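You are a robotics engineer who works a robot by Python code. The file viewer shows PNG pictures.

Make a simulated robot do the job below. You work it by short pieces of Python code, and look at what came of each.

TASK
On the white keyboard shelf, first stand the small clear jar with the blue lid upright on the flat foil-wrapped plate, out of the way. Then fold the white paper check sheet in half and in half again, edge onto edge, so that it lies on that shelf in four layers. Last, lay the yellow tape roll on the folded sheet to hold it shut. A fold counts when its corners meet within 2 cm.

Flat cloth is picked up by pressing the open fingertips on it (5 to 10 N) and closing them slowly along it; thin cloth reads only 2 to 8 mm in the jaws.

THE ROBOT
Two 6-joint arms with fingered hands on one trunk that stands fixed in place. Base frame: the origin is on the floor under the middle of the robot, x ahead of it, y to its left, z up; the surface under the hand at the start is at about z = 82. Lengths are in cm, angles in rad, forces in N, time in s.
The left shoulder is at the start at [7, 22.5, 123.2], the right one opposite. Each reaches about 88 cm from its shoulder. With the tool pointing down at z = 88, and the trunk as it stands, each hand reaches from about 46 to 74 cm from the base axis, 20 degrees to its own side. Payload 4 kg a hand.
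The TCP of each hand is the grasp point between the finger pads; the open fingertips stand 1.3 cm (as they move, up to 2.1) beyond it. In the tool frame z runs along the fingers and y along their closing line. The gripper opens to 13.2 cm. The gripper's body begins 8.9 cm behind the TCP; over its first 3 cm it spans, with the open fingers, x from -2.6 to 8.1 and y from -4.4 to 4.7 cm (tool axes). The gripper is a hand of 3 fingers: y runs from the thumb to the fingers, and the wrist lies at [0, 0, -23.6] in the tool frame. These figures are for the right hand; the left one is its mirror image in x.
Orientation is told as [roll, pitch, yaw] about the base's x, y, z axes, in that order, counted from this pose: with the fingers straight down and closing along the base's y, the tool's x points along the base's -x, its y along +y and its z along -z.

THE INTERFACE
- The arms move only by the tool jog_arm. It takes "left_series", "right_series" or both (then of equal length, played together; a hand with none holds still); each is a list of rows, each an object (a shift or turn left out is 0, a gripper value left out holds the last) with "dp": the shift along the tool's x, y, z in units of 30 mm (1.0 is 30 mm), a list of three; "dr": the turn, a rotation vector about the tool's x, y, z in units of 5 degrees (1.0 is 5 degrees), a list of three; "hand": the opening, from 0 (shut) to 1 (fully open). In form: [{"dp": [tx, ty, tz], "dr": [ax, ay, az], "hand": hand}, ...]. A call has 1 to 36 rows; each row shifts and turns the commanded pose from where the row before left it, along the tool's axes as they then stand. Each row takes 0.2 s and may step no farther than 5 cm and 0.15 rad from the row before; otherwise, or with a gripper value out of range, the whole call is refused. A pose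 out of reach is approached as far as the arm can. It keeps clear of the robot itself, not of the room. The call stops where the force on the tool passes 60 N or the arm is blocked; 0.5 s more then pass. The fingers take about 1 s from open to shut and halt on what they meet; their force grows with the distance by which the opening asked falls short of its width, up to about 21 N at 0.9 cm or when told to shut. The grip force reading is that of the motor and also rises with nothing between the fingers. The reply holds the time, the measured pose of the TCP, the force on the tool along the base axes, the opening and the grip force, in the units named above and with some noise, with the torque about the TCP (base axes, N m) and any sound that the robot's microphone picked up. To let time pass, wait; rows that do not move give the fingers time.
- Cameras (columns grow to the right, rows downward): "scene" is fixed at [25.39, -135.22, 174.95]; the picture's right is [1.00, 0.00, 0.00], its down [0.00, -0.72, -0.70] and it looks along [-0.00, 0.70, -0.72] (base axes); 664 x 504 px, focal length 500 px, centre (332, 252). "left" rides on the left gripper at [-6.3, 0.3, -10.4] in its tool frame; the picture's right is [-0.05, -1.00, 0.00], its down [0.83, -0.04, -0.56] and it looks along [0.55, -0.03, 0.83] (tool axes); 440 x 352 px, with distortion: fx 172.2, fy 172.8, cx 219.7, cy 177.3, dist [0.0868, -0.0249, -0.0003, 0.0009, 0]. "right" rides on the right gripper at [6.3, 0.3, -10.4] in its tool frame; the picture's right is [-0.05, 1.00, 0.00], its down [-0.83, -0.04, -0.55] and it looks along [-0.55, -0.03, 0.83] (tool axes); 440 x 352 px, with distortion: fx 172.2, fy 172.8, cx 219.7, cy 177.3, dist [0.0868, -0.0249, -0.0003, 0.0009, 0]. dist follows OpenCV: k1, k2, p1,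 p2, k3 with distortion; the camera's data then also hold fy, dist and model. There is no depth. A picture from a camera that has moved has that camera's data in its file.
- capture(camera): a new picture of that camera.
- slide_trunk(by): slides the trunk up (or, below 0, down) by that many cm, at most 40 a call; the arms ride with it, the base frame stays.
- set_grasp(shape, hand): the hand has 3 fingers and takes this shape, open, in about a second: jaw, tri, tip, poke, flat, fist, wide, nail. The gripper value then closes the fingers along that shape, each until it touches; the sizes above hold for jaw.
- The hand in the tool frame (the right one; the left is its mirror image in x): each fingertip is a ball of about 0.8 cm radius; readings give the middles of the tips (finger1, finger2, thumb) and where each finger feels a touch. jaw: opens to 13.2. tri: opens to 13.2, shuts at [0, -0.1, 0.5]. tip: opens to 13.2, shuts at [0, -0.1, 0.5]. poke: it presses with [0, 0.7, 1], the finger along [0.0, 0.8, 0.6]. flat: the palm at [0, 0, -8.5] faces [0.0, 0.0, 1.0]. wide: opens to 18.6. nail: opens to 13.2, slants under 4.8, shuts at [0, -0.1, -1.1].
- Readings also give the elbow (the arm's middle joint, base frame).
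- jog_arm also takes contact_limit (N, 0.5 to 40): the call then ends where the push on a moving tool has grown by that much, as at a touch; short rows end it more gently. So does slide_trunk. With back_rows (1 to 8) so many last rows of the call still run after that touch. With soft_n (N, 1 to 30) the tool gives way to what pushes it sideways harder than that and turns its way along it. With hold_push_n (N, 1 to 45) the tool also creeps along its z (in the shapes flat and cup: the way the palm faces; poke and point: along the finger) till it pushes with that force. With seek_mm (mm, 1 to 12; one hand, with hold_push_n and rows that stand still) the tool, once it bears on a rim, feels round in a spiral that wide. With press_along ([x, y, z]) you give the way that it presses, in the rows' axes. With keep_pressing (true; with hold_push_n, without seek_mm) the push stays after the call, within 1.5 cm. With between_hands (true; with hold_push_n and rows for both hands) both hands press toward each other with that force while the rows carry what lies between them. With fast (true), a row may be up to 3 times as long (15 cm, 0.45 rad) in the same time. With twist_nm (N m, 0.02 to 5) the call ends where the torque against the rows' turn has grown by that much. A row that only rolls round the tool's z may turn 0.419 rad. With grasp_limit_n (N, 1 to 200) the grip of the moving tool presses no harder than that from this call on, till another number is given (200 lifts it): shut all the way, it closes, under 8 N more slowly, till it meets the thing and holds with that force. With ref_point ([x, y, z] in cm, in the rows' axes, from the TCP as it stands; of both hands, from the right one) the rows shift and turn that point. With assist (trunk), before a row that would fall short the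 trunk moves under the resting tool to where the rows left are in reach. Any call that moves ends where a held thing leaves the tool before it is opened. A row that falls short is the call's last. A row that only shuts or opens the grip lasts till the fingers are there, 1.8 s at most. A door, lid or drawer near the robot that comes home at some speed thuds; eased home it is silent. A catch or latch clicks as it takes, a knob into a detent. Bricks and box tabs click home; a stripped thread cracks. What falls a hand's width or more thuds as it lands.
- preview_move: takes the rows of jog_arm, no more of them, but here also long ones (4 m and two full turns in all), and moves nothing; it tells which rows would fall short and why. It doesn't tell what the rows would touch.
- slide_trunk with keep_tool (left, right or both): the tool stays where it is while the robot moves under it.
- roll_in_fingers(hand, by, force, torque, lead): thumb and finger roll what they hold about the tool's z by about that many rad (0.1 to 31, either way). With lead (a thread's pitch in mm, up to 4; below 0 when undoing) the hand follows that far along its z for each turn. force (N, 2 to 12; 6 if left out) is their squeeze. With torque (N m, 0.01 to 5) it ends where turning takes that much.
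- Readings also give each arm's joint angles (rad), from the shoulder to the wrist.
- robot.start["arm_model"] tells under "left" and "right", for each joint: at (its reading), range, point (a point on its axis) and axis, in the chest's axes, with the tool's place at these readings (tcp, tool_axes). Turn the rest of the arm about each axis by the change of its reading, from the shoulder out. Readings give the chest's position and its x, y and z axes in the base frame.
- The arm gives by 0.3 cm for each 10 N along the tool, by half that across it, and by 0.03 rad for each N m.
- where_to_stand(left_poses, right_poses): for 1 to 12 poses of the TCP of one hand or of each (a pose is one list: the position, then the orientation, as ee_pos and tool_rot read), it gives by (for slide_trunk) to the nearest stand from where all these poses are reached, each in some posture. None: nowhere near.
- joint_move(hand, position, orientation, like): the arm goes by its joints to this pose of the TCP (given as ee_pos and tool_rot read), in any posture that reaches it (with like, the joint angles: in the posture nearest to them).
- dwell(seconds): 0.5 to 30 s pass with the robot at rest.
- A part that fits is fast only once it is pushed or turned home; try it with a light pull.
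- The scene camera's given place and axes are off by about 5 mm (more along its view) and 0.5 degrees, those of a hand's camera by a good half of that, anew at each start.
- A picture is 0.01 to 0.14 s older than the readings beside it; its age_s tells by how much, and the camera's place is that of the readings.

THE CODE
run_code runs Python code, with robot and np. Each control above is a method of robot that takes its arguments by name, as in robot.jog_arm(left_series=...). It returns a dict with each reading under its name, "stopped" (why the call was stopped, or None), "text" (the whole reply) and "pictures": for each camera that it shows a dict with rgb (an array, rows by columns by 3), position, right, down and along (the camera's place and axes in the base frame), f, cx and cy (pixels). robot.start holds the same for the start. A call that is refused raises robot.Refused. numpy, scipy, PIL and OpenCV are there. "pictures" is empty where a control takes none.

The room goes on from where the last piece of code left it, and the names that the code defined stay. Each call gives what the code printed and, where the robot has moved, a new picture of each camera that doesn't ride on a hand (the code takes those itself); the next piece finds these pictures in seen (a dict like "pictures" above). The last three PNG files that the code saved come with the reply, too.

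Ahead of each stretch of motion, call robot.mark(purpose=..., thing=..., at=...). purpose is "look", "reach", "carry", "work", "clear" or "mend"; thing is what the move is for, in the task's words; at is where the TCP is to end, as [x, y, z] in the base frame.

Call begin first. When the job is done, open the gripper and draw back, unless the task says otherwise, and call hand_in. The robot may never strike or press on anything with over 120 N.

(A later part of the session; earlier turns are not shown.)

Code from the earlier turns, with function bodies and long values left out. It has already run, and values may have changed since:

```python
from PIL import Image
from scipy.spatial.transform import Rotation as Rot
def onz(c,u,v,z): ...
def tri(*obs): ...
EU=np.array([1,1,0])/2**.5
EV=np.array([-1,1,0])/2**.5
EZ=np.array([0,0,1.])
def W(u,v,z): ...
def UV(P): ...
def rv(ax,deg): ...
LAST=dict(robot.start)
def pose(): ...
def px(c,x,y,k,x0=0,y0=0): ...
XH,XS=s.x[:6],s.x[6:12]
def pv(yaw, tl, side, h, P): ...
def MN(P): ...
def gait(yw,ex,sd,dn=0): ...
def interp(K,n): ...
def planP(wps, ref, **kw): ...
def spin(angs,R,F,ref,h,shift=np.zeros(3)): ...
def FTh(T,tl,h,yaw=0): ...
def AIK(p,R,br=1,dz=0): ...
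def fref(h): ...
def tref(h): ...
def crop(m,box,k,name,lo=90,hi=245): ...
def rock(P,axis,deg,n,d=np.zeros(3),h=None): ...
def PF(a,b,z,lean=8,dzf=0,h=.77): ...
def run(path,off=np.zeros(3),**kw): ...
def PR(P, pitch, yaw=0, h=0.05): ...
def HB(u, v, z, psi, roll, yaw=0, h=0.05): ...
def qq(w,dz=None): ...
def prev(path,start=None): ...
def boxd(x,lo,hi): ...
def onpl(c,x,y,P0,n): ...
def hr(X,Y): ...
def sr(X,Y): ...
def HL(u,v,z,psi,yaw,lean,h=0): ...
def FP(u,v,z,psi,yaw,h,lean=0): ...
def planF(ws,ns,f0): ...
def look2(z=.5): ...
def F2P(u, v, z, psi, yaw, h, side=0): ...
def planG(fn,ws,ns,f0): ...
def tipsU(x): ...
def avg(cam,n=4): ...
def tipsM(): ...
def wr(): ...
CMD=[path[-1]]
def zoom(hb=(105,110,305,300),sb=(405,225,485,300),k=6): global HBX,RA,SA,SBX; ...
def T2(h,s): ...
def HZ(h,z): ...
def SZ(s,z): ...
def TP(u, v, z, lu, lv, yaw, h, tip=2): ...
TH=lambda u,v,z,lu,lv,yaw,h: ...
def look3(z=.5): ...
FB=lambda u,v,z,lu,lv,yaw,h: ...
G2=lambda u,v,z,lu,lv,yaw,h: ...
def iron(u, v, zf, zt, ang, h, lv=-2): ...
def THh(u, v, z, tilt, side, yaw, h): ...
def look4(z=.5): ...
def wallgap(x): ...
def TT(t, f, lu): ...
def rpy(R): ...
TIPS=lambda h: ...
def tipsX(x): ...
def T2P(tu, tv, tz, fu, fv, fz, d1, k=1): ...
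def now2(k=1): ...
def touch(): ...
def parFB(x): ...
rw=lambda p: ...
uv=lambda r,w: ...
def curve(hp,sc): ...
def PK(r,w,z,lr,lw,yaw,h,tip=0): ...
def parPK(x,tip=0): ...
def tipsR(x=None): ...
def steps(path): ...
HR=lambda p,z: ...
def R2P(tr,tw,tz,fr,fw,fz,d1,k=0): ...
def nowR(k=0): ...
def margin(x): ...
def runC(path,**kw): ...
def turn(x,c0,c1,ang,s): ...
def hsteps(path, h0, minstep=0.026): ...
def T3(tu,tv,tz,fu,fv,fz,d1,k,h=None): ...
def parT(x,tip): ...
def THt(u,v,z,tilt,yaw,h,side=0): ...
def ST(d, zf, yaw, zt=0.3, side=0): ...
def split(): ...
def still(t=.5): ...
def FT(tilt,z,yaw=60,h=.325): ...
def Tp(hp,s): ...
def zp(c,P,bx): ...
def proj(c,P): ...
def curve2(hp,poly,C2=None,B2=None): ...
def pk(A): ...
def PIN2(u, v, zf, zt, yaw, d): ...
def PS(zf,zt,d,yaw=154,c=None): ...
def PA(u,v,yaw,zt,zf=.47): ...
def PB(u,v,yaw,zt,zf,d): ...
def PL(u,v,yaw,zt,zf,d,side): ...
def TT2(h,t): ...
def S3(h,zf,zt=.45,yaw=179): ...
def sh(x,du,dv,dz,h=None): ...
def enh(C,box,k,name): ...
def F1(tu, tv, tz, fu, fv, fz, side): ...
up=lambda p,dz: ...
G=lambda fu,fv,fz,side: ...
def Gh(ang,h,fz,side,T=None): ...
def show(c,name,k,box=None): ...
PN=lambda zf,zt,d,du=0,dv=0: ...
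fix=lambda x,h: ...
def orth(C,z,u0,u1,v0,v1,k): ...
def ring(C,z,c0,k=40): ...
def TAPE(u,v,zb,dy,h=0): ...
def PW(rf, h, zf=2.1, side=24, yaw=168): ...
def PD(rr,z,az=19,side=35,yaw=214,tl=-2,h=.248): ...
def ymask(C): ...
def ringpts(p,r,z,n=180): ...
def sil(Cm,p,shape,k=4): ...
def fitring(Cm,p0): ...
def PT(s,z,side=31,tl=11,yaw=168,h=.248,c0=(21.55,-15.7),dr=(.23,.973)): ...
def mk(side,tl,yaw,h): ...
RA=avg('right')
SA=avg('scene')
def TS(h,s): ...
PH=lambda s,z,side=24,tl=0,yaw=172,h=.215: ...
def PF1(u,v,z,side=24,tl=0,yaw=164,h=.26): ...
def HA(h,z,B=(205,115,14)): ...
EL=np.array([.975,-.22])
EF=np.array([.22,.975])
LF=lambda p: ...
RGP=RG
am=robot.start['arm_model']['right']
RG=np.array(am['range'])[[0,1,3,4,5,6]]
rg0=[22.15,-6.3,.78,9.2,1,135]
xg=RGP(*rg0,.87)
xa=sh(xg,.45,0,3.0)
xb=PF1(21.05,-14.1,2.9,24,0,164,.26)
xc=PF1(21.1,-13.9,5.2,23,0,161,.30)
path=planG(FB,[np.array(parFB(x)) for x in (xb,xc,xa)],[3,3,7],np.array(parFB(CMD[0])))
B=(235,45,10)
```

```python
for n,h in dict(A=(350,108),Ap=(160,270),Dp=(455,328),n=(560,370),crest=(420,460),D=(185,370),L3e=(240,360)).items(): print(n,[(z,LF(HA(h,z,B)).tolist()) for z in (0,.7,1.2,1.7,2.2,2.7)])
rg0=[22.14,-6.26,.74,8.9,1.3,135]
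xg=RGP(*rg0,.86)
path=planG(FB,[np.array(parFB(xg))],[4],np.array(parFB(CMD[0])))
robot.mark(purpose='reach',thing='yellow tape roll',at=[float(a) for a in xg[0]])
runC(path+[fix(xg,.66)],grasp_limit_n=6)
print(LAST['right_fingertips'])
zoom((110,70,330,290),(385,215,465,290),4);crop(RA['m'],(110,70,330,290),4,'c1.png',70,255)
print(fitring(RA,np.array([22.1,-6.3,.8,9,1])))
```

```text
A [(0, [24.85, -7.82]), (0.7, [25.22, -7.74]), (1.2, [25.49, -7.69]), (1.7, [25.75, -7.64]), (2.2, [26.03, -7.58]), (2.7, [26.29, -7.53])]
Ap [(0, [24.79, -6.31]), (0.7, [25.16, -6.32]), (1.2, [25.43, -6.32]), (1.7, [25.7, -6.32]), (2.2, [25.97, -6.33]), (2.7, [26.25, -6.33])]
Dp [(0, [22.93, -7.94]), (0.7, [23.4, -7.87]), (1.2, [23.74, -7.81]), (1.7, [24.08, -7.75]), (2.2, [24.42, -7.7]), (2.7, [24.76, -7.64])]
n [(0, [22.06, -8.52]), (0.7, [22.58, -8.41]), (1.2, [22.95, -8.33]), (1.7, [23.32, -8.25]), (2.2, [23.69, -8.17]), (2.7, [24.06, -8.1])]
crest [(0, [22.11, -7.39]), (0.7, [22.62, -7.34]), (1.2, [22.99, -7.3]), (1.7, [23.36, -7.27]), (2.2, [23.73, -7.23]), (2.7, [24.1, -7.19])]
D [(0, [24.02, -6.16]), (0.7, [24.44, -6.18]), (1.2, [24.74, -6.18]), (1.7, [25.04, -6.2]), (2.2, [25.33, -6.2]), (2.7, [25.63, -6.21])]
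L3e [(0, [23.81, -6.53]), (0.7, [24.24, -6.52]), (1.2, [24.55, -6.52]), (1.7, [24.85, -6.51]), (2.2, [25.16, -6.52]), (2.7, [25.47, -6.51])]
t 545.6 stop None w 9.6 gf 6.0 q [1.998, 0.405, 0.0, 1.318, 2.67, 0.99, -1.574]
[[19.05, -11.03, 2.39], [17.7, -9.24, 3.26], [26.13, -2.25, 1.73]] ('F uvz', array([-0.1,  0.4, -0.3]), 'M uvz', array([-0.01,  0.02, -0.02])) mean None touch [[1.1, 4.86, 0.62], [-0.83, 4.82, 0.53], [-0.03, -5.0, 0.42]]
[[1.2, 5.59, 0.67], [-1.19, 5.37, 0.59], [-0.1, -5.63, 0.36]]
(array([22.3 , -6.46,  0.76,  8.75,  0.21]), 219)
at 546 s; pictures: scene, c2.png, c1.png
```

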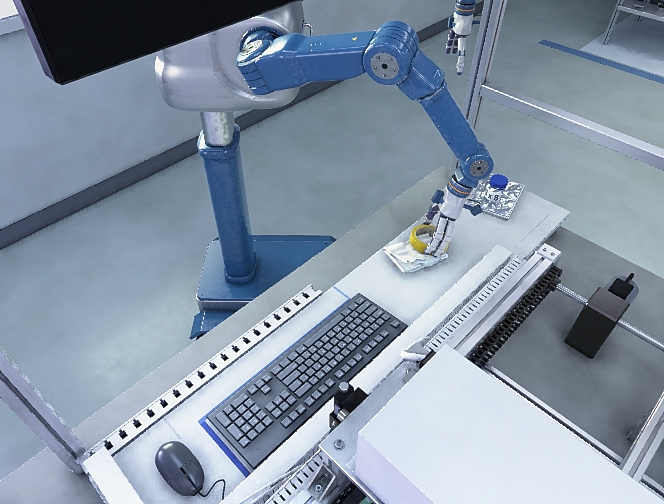

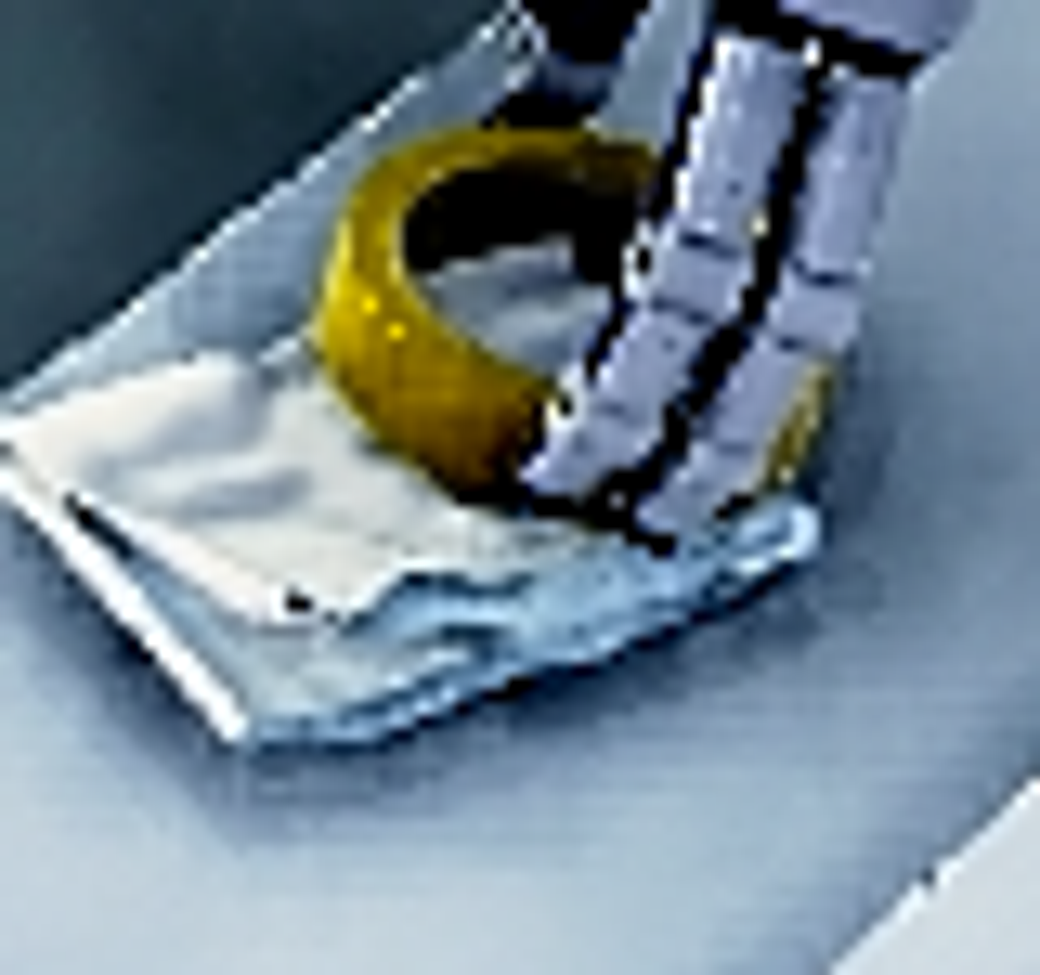

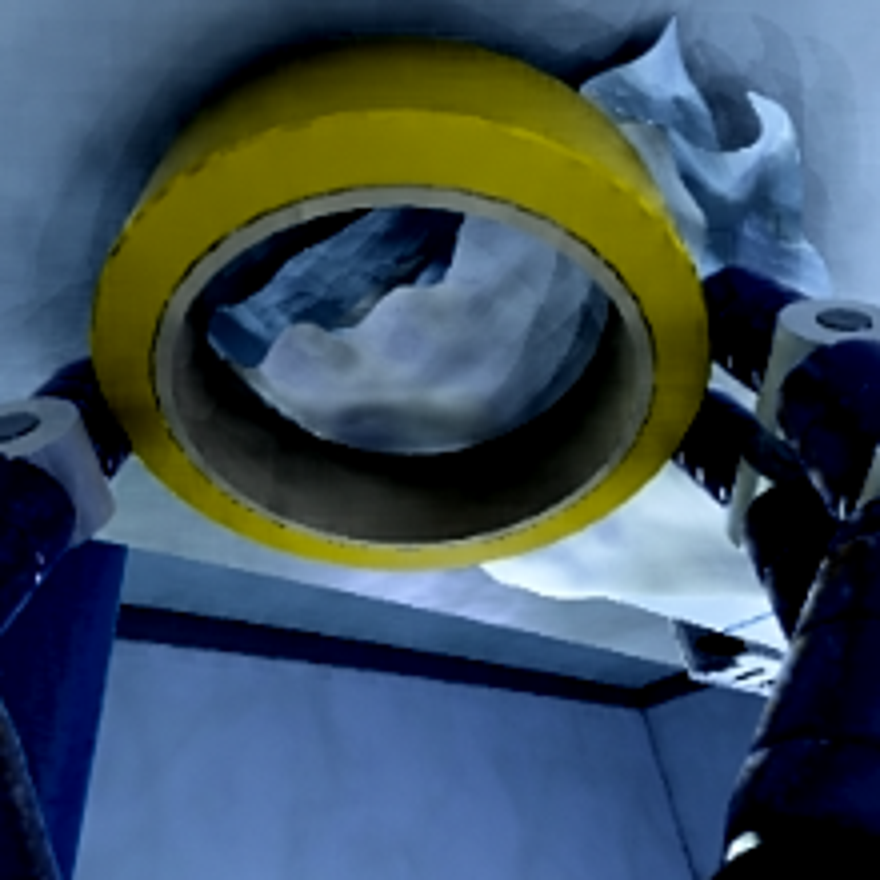

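```python
RAk=RA
B=(245,65,10);enh(RA,(245,65,320,150),10,'a.png')
XH=(*pose(),.66);RH=np.array([22.3,-6.46,.76,8.75,.21])
```

```text
at 546 s; pictures: a.png
```

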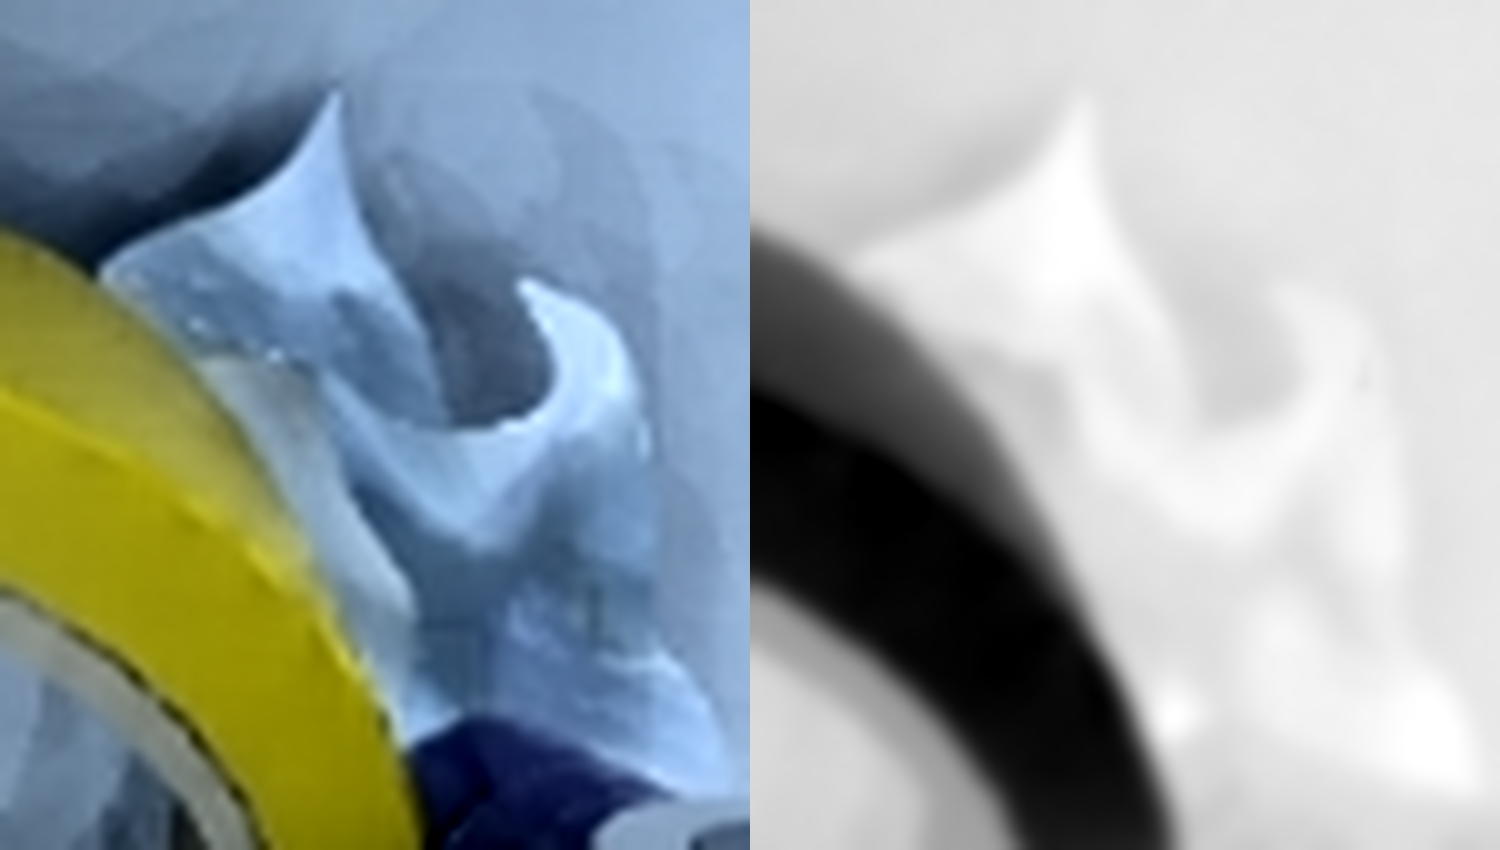

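```python
for n,h in dict(A=(338,92),Ap=(100,270),Dp=(518,283),n=(625,330),crest=(520,415),D=(310,372),L3e=(320,375),D0=(200,360)).items(): print(n,[(z,LF(HA(h,z,B)).tolist()) for z in (0,.7,1.2,1.7,2.2)])
crop(SA['m'],(420,235,460,270),24,'a.png',110,255)
```

```text
A [(0, [24.82, -7.64]), (0.7, [25.27, -7.55]), (1.2, [25.6, -7.49]), (1.7, [25.92, -7.43]), (2.2, [26.23, -7.37])]
Ap [(0, [24.79, -6.09]), (0.7, [25.24, -6.11]), (1.2, [25.57, -6.13]), (1.7, [25.89, -6.14]), (2.2, [26.22, -6.15])]
Dp [(0, [22.9, -8.2]), (0.7, [23.47, -8.08]), (1.2, [23.89, -7.99]), (1.7, [24.31, -7.91]), (2.2, [24.73, -7.82])]
n [(0, [22.07, -8.7]), (0.7, [22.7, -8.55]), (1.2, [23.15, -8.43]), (1.7, [23.61, -8.32]), (2.2, [24.07, -8.21])]
crest [(0, [21.9, -7.98]), (0.7, [22.56, -7.87]), (1.2, [23.01, -7.79]), (1.7, [23.47, -7.72]), (2.2, [23.94, -7.64])]
D [(0, [23.22, -6.92]), (0.7, [23.78, -6.88]), (1.2, [24.18, -6.86]), (1.7, [24.59, -6.83]), (2.2, [24.98, -6.8])]
L3e [(0, [23.15, -6.97]), (0.7, [23.72, -6.92]), (1.2, [24.12, -6.89]), (1.7, [24.52, -6.87]), (2.2, [24.93, -6.85])]
D0 [(0, [23.8, -6.36]), (0.7, [24.33, -6.37]), (1.2, [24.7, -6.36]), (1.7, [25.06, -6.36]), (2.2, [25.44, -6.37])]
at 546 s; pictures: a.png
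```

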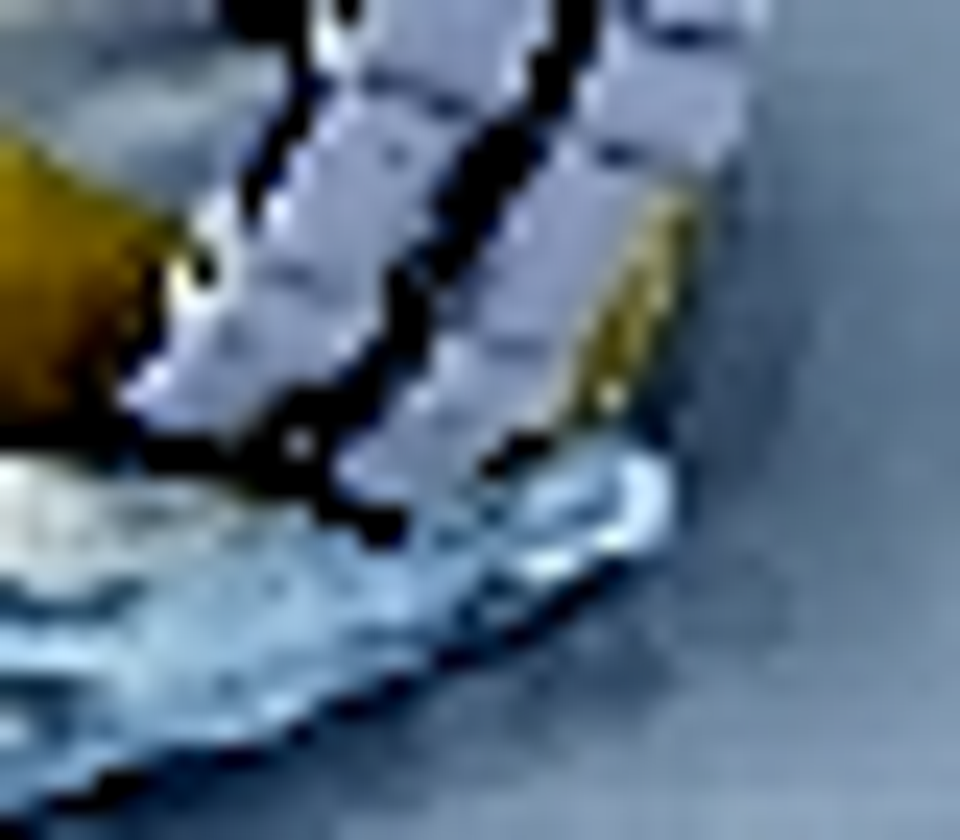

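```python
def RQ(lu,lv): return Rot.from_rotvec(np.radians(lu)*EV-np.radians(lv)*EU).as_matrix()
_Q0=RQ(RH[3],RH[4]);_c0=W(RH[0],RH[1],82.15+RH[2]);_x0=CMD[0]
_pl=_Q0.T@(_x0[0]-_c0);_Rl=_Q0.T@_x0[1]
def RNG(u,v,zb,lu,lv,dy,h=.66):
    Q=RQ(lu,lv)@rv(EZ,dy);return (W(u,v,82.15+zb)+Q@_pl,Q@_Rl,h)
UVl=lambda l,f:l*EL/(EL@EL)+f*EF/(EF@EF)
r0=np.r_[RH,0]
ws=[[22.35,-6.35,2.2,5,0,0],[22.5,-5.7,4.5,0,0,2],[22.4,-4.9,7.2,0,0,8],[21.0,-5.0,9.0,0,0,20]]
path=planG(RNG,ws,[4,4,4,4],r0)
print(steps(path),min(margin(x)[0] for x in path),np.round(parFB(path[-1]),1),tipsX(path[-1]).round(1))
```

```text
0.063 0.19 [ 20.9  -4.9  11.   13.3  -5.3 154.8   0.7] [[ 19.6 -10.1  10.2]
 [ 17.5  -9.   10.8]
 [ 23.   -0.1  10.5]]
at 546 s; pictures: none, as the robot has not moved
```

```python
robot.mark(purpose='carry',thing='yellow tape roll',at=[float(a) for a in path[-1][0]])
runC(path[:8])
zoom((110,50,350,290),(375,205,465,290),4);crop(RA['m'],(110,50,350,290),4,'c1.png',70,255);crop(SA['m'],(375,205,465,290),11,'c2.png',110,255)
```

```text
t 547.6 stop None w 9.29 gf 5.9 q [2.192, 0.52, 0.0, 1.485, 2.634, 0.922, -1.641]
[[19.54, -10.21, 5.94], [18.06, -8.54, 6.68], [26.32, -1.34, 6.39]] ('F uvz', array([-0.1, -1.1,  0.2]), 'M uvz', array([ 0.02, -0.01, -0.03])) mean None touch [[1.18, 4.9, 0.54], [-0.97, 4.71, 0.44], [-0.04, -5.01, 0.36]]
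Traceback (most recent call last):
  File "code151", line 2, in avg
    cs=[cap(cam) if cam!='right' else cap() for _ in range(n)];c=dict(cs[0]);c['m']=np.mean([x['rgb'].astype(float) for x in cs],0);return c
                                      ~~~^^
  File "code28", line 34, in cap
    def cap(name='right'): return cc(robot.capture(camera=name)['pictures'][name])
                                  ~~^^^^^^^^^^^^^^^^^^^^^^^^^^^^^^^^^^^^^^^^^^^^^^
  File "code28", line 32, in cc
    def cc(c): return corr(c,XH if 'dist' in c else XS)
                      ~~~~^^^^^^^^^^^^^^^^^^^^^^^^^^^^^
  File "code27", line 5, in corr
    d['position']=np.array(c['position'])+B@x[:3];B=B@Rot.from_rotvec(x[3:]).as_matrix()
                                          ~^~~~~~
ValueError: setting an array element with a sequence. The requested array has an inhomogeneous shape after 1 dimensions. The detected shape was (3,) + inhomogeneous part.
at 548 s; pictures: scene
```

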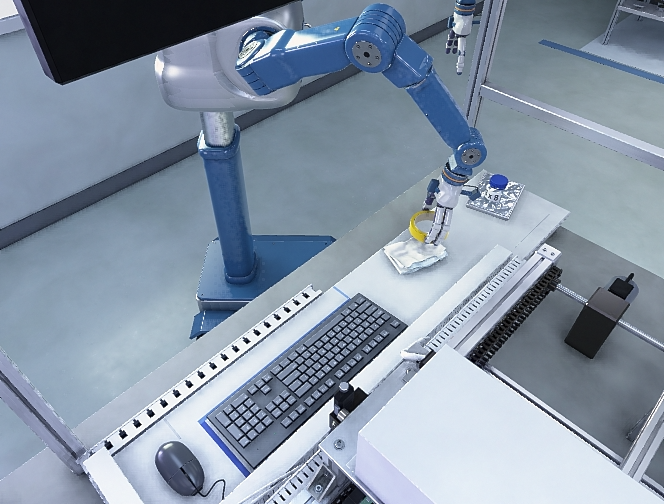

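```python
XH=XS.base[:6].copy();print(XH[:3],np.degrees(XH[3:]))
zoom((110,50,350,290),(375,205,465,290),4);crop(RA['m'],(110,50,350,290),4,'c1.png',70,255);crop(SA['m'],(375,205,465,290),11,'c2.png',110,255)
print(fitring(RA,np.array([22.5,-5.7,4.5,0,0])))
```

```text
[ 0.59 -0.13 -0.39] [-0.26 -0.31 -0.08]
(array([22.69, -5.73,  4.88, -0.16,  0.42]), 278)
at 548 s; pictures: c1.png, c2.png
```

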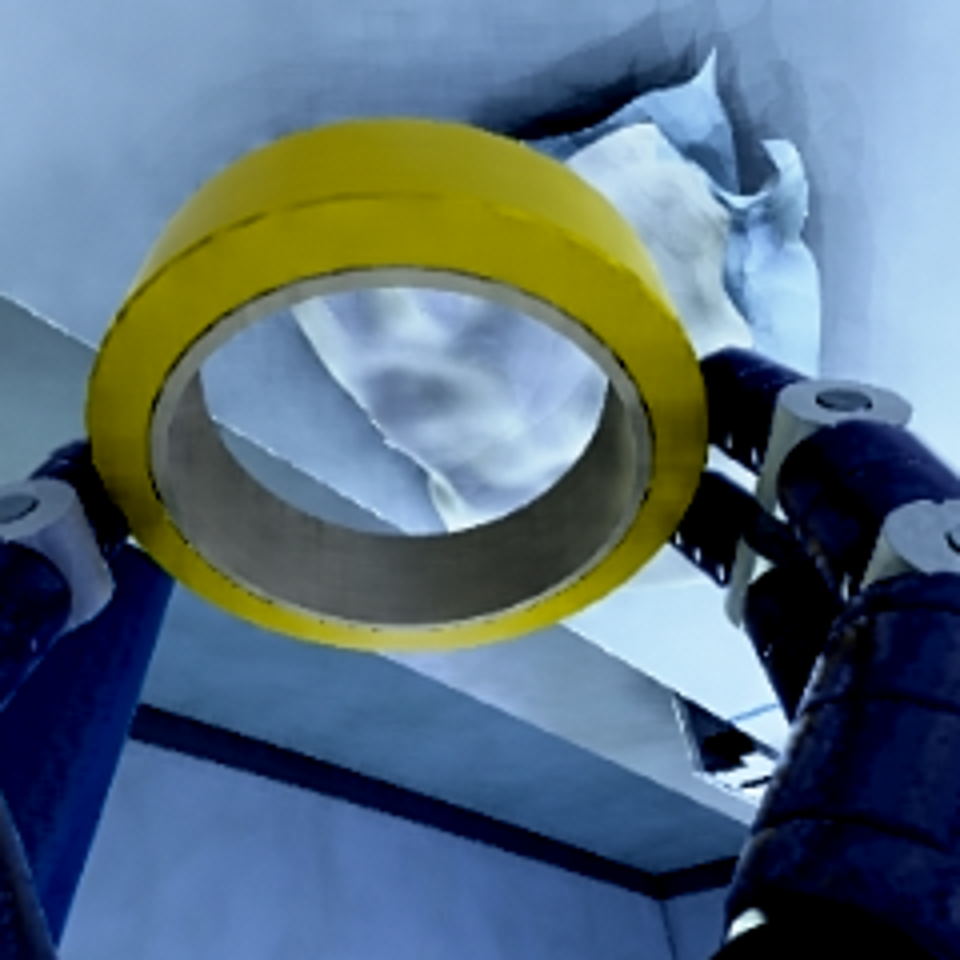

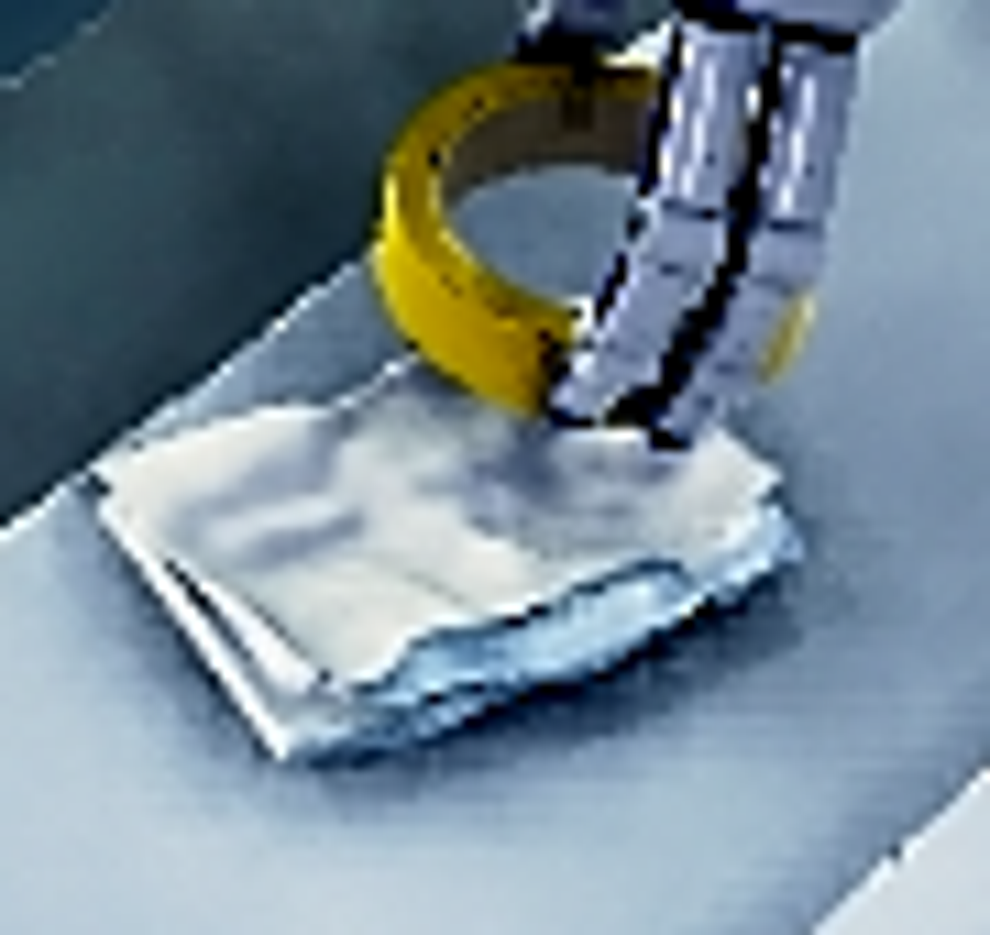

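```python
RAf=RA;SAf=SA
B=(245,55,10);enh(RA,(245,55,320,145),10,'a.png')
crop(SA['m'],(378,232,454,280),14,'b.png',130,255)
```

```text
at 548 s; pictures: a.png, b.png
```

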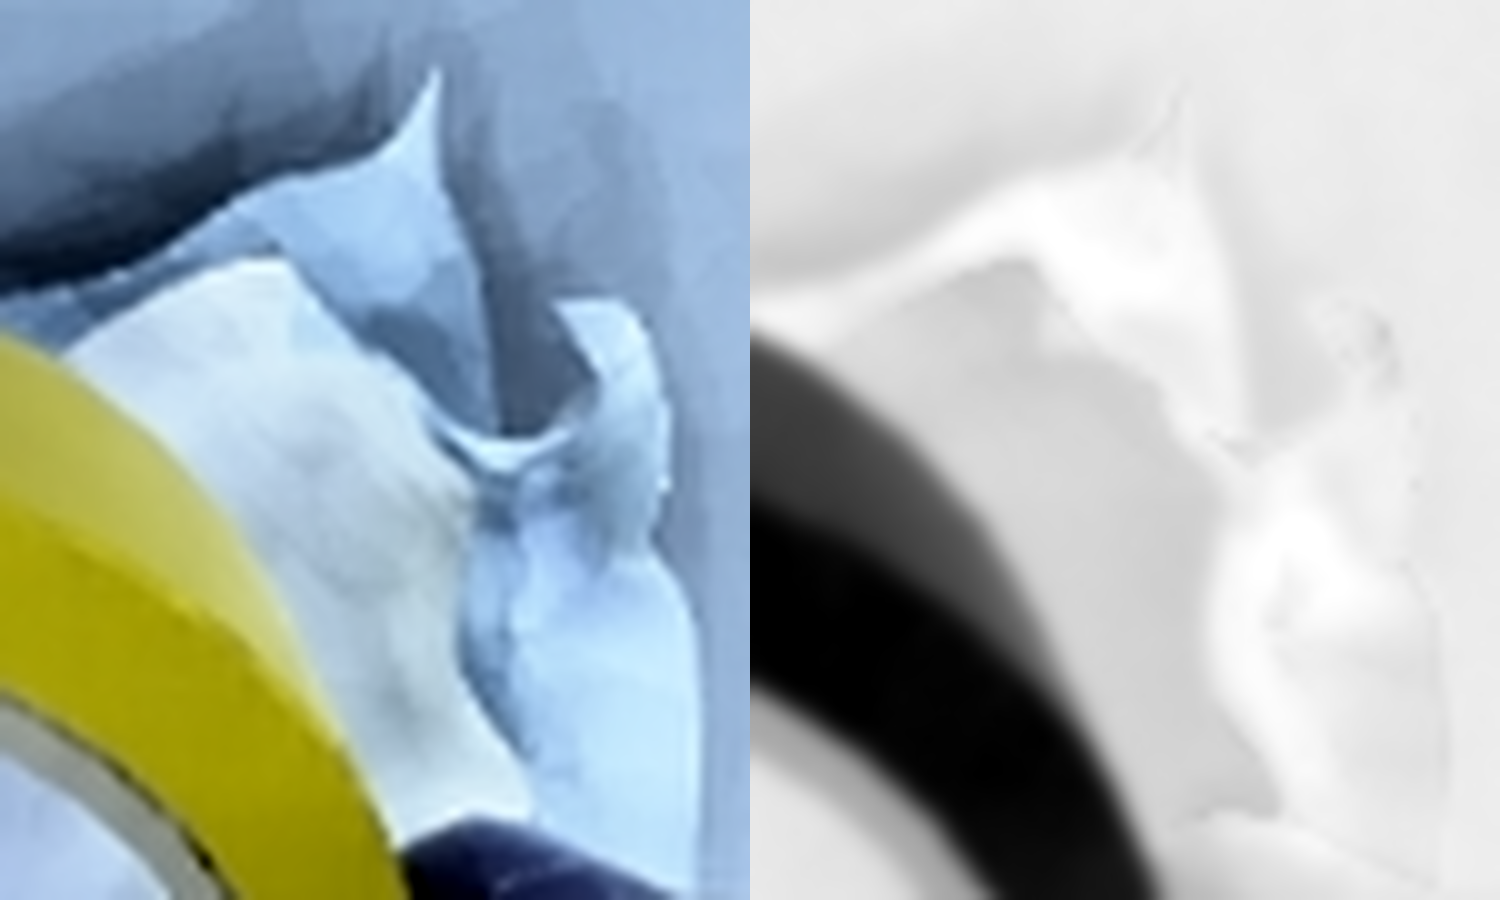

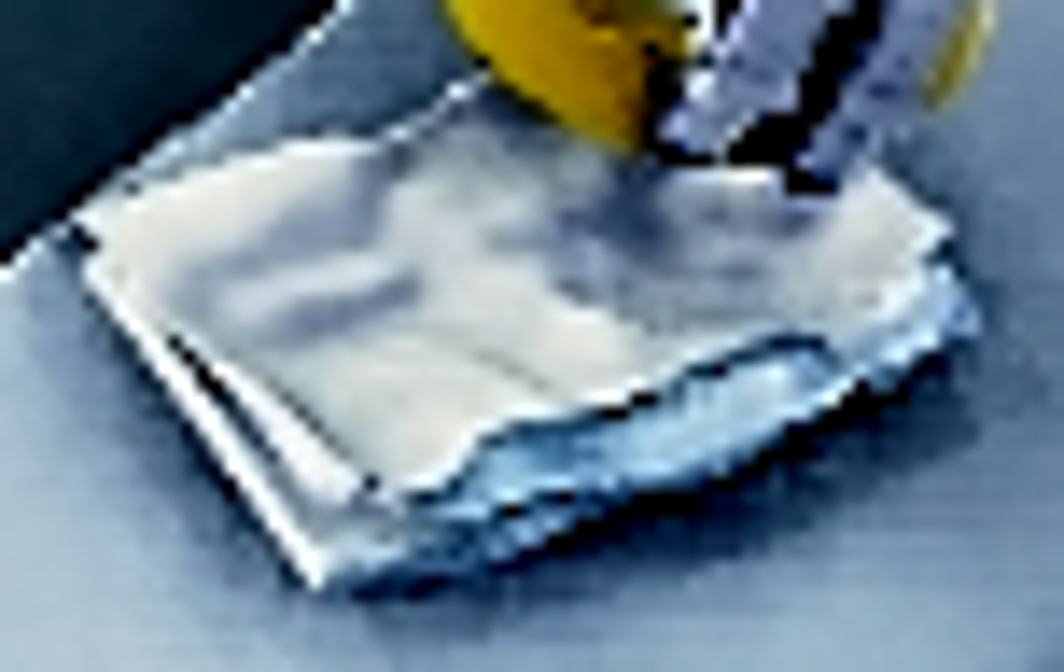

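```python
def TS2(h,s,B=B,S=(378,232,14)):
    P,e=tri(px(RA,h[0],h[1],B[2],B[0],B[1]),px(SA,s[0],s[1],S[2],S[0],S[1]));return LF(UV(P)-[0,0,82.15]).tolist(),e[0]
def SZl(s,z,S=(378,232,14)): return LF(UV(onz(*px(SA,s[0],s[1],S[2],S[0],S[1]),82.15+z))[:2]).tolist()
print('Da',TS2((280,260),(948,228)),TS2((280,260),(880,172)));print('Db',TS2((470,490),(925,275)),TS2((470,490),(948,228)));print('n',TS2((650,330),(978,320)))
for n,h in dict(A=(437,65),Ap=(240,205),Dp=(552,303),n=(640,320),Da=(280,260),Db=(470,490),Dm=(400,370),e1=(465,660),e2=(535,800),L3=(700,680)).items(): print(n,[(z,LF(HA(h,z,B)).tolist()) for z in (0,1,1.5,2,2.5,3)])
for n,s in dict(M1=(315,588),M2=(385,505),V=(88,262),Vt=(75,215),L4m=(640,395)).items(): print(n,[(z,SZl(s,z)) for z in (0,1,2,3)])
```

```text
Da ([24.31, -6.27, 2.5], 0.16) ([24.09, -5.6, 3.0], 0.93)
Db ([22.57, -7.08, 3.14], 0.13) ([23.07, -6.97, 3.95], 0.1)
n ([22.79, -8.35, 2.92], 0.09)
A [(0, [23.84, -7.95]), (1, [24.27, -7.81]), (1.5, [24.48, -7.73]), (2, [24.69, -7.67]), (2.5, [24.9, -7.6]), (3, [25.11, -7.52])]
Ap [(0, [23.81, -6.41]), (1, [24.23, -6.37]), (1.5, [24.45, -6.35]), (2, [24.66, -6.32]), (2.5, [24.88, -6.3]), (3, [25.09, -6.28])]
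Dp [(0, [21.65, -8.26]), (1, [22.22, -8.09]), (1.5, [22.49, -8.01]), (2, [22.78, -7.93]), (2.5, [23.06, -7.85]), (3, [23.34, -7.77])]
n [(0, [21.1, -8.82]), (1, [21.7, -8.62]), (1.5, [22.0, -8.52]), (2, [22.3, -8.42]), (2.5, [22.6, -8.32]), (3, [22.9, -8.21])]
Da [(0, [23.25, -6.54]), (1, [23.71, -6.49]), (1.5, [23.94, -6.45]), (2, [24.17, -6.43]), (2.5, [24.4, -6.41]), (3, [24.63, -6.38])]
Db [(0, [20.47, -7.28]), (1, [21.11, -7.18]), (1.5, [21.44, -7.13]), (2, [21.75, -7.08]), (2.5, [22.08, -7.03]), (3, [22.4, -6.99])]
Dm [(0, [21.85, -7.08]), (1, [22.4, -7.0]), (1.5, [22.67, -6.94]), (2, [22.95, -6.9]), (2.5, [23.23, -6.86]), (3, [23.51, -6.82])]
e1 [(0, [18.83, -6.78]), (1, [19.57, -6.71]), (1.5, [19.94, -6.68]), (2, [20.32, -6.64]), (2.5, [20.69, -6.61]), (3, [21.07, -6.58])]
e2 [(0, [16.81, -6.92]), (1, [17.68, -6.84]), (1.5, [18.12, -6.8]), (2, [18.57, -6.76]), (2.5, [19.0, -6.73]), (3, [19.44, -6.69])]
L3 [(0, [17.29, -8.57]), (1, [18.14, -8.39]), (1.5, [18.56, -8.29]), (2, [18.98, -8.21]), (2.5, [19.41, -8.11]), (3, [19.83, -8.03])]
M1 [(0, [10.76, -5.26]), (1, [10.12, -5.91]), (2, [9.49, -6.57]), (3, [8.86, -7.22])]
M2 [(0, [13.04, -4.35]), (1, [12.39, -5.01]), (2, [11.73, -5.68]), (3, [11.07, -6.34])]
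V [(0, [12.19, 3.43]), (1, [11.54, 2.68]), (2, [10.9, 1.93]), (3, [10.25, 1.18])]
Vt [(0, [12.72, 4.55]), (1, [12.07, 3.78]), (2, [11.41, 3.02]), (3, [10.76, 2.26])]
L4m [(0, [18.65, -4.7]), (1, [17.94, -5.36]), (2, [17.22, -6.02]), (3, [16.5, -6.68])]
at 548 s; pictures: none, as the robot has not moved
```

```python
Dm=UVl(23.4,-6.65)
EL=np.array([.927,-.375]);EF=np.array([.375,.927])
tg=Dm-3.9*EL+3.0*EF;print(Dm,tg,LF(Dm),LF(tg))
off=np.array([.19,-.03,.38])
r1=np.array([22.5,-5.7,4.5,0,0,2.]);r2=np.r_[tg-off[:2],3.6,0,0,6]
path=planG(RNG,[np.r_[(r1[:2]*.25+r2[:2]*.75),4.3,0,0,5],r2],[4,3],r1)
print(steps(path),min(margin(x)[0] for x in path),tipsX(path[-1]).round(1))
robot.mark(purpose='carry',thing='yellow tape roll',at=[float(a) for a in path[-1][0]])
runC(path)
def lookR(p0,box=(245,55,320,145)):
    global B
    zoom((110,50,350,290),(375,205,465,290),4);crop(RA['m'],(110,50,350,290),4,'c1.png',70,255);crop(SA['m'],(375,215,460,290),12,'c2.png',120,255)
    B=(box[0],box[1],10);enh(RA,box,10,'a.png');p,e=fitring(RA,np.array(p0,float));print('ring',p,e,LF(p[:3]));return p
lookR([*tg,4,0,0],(215,45,290,135))
```

```text
[ 21.37 -11.64] [18.88 -7.4 ] [24.18 -2.78] [20.28  0.22]
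0.016 0.26 [[ 16.1 -11.9   4.8]
 [ 14.3 -10.4   5.4]
 [ 21.8  -3.1   5.1]]
t 549.3 stop None w 9.29 gf 6.0 q [2.183, 0.618, 0.0, 1.464, 2.527, 0.93, -1.717]
[[15.74, -12.35, 4.77], [14.15, -10.79, 5.53], [21.87, -3.01, 5.19]] ('F uvz', array([ 0. , -0.1, -0.7]), 'M uvz', array([0.  , 0.  , 0.02])) mean None touch [[1.1, 4.92, 0.57], [-1.05, 4.71, 0.59], [-0.01, -5.03, 0.34]]
ring [19.05 -7.47  3.78 -0.16  0.16] 269 [20.46  0.22  3.78]
at 549 s; pictures: scene, c1.png, c2.png, a.png
```

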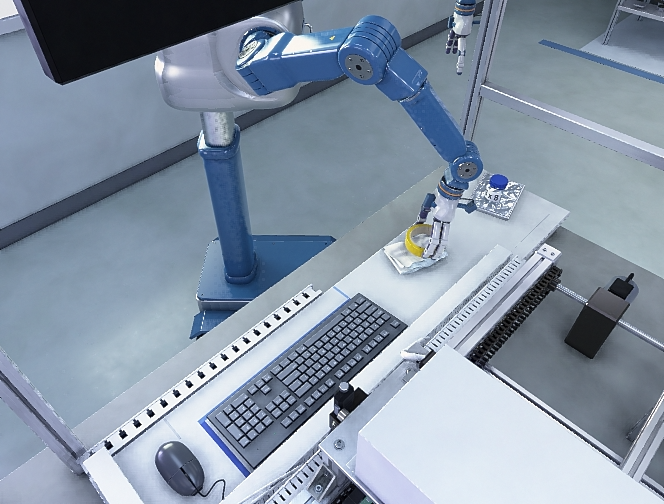

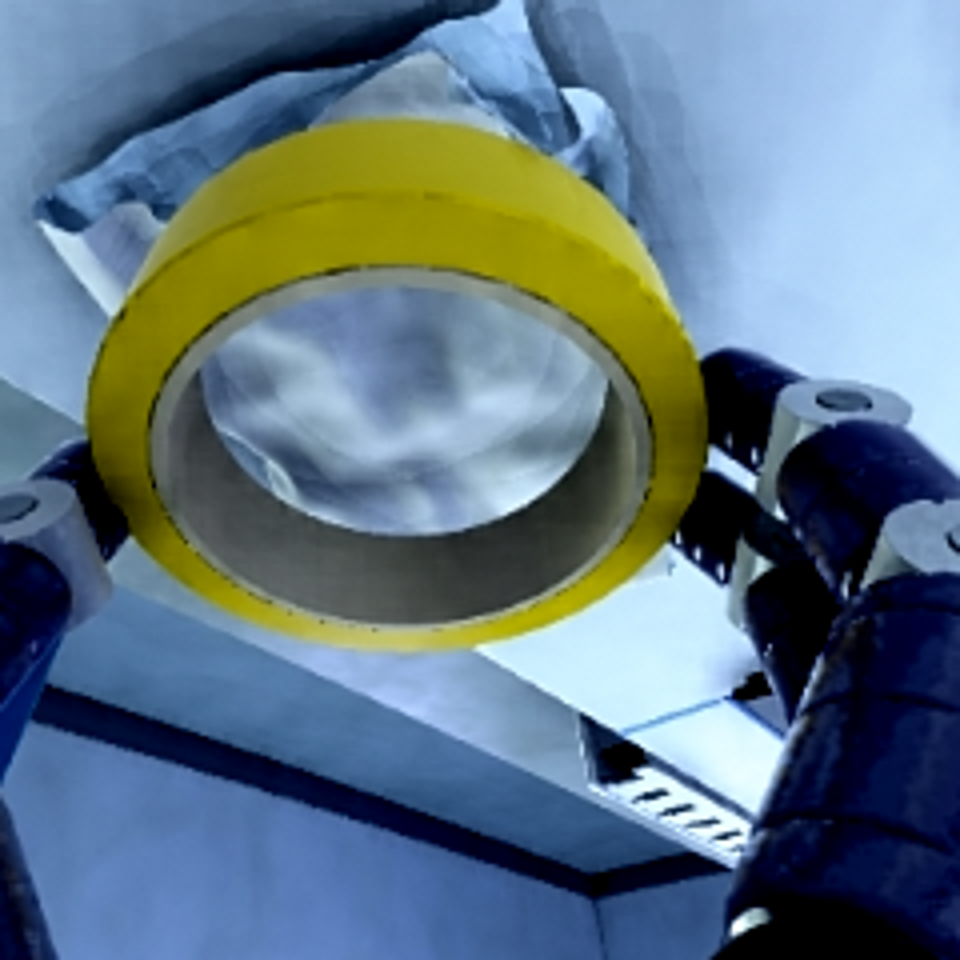

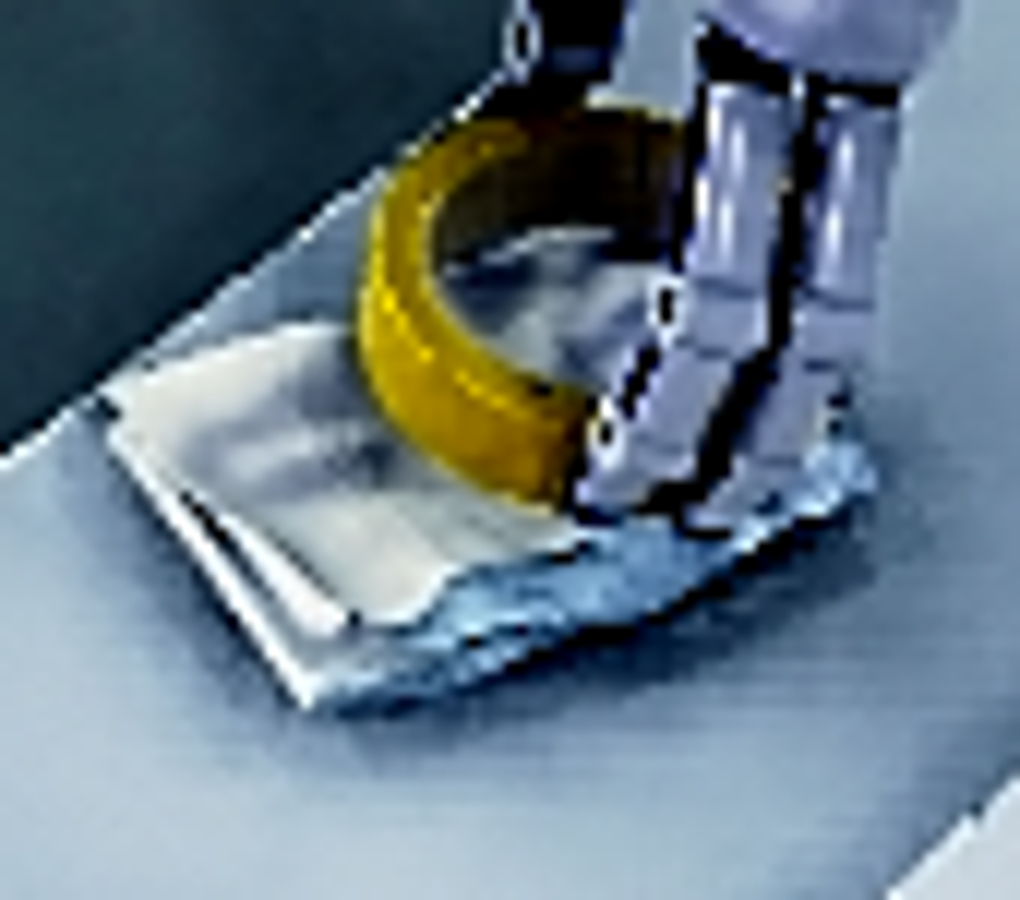

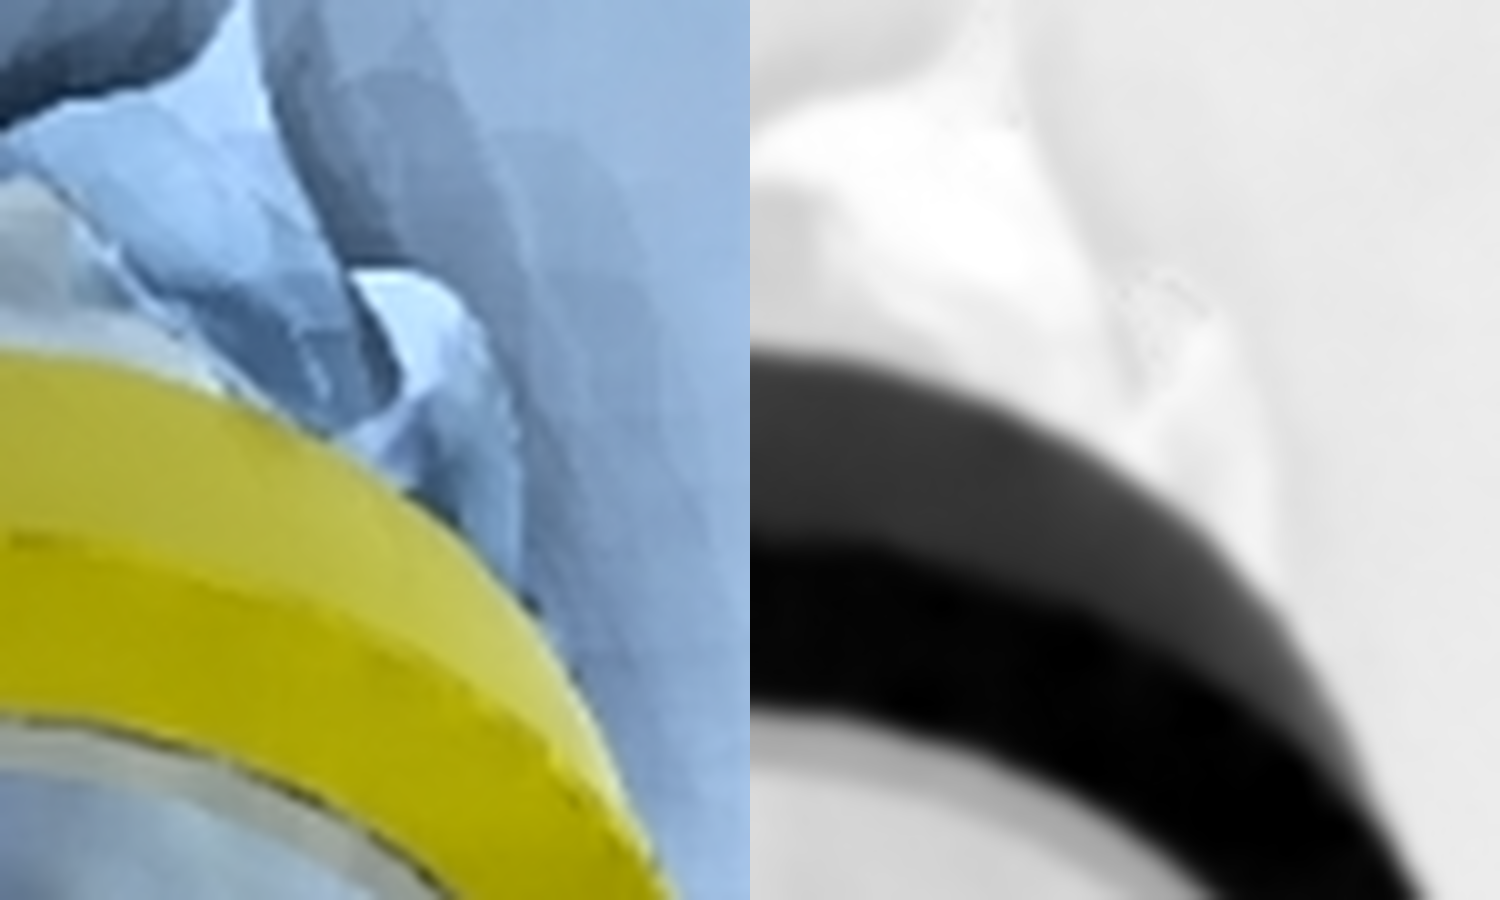

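```python
RAv=RA
B=(195,35,12);enh(RA,(195,35,275,105),12,'tmp.png');Image.open('tmp.png').crop((0,0,960,840)).save('a.png')
Bf=(255,55,12);enh(RAf,(255,55,325,125),12,'tmp.png');Image.open('tmp.png').crop((0,0,840,840)).save('b.png')
import os;os.remove('tmp.png')
```

```text
at 549 s; pictures: a.png, b.png
```

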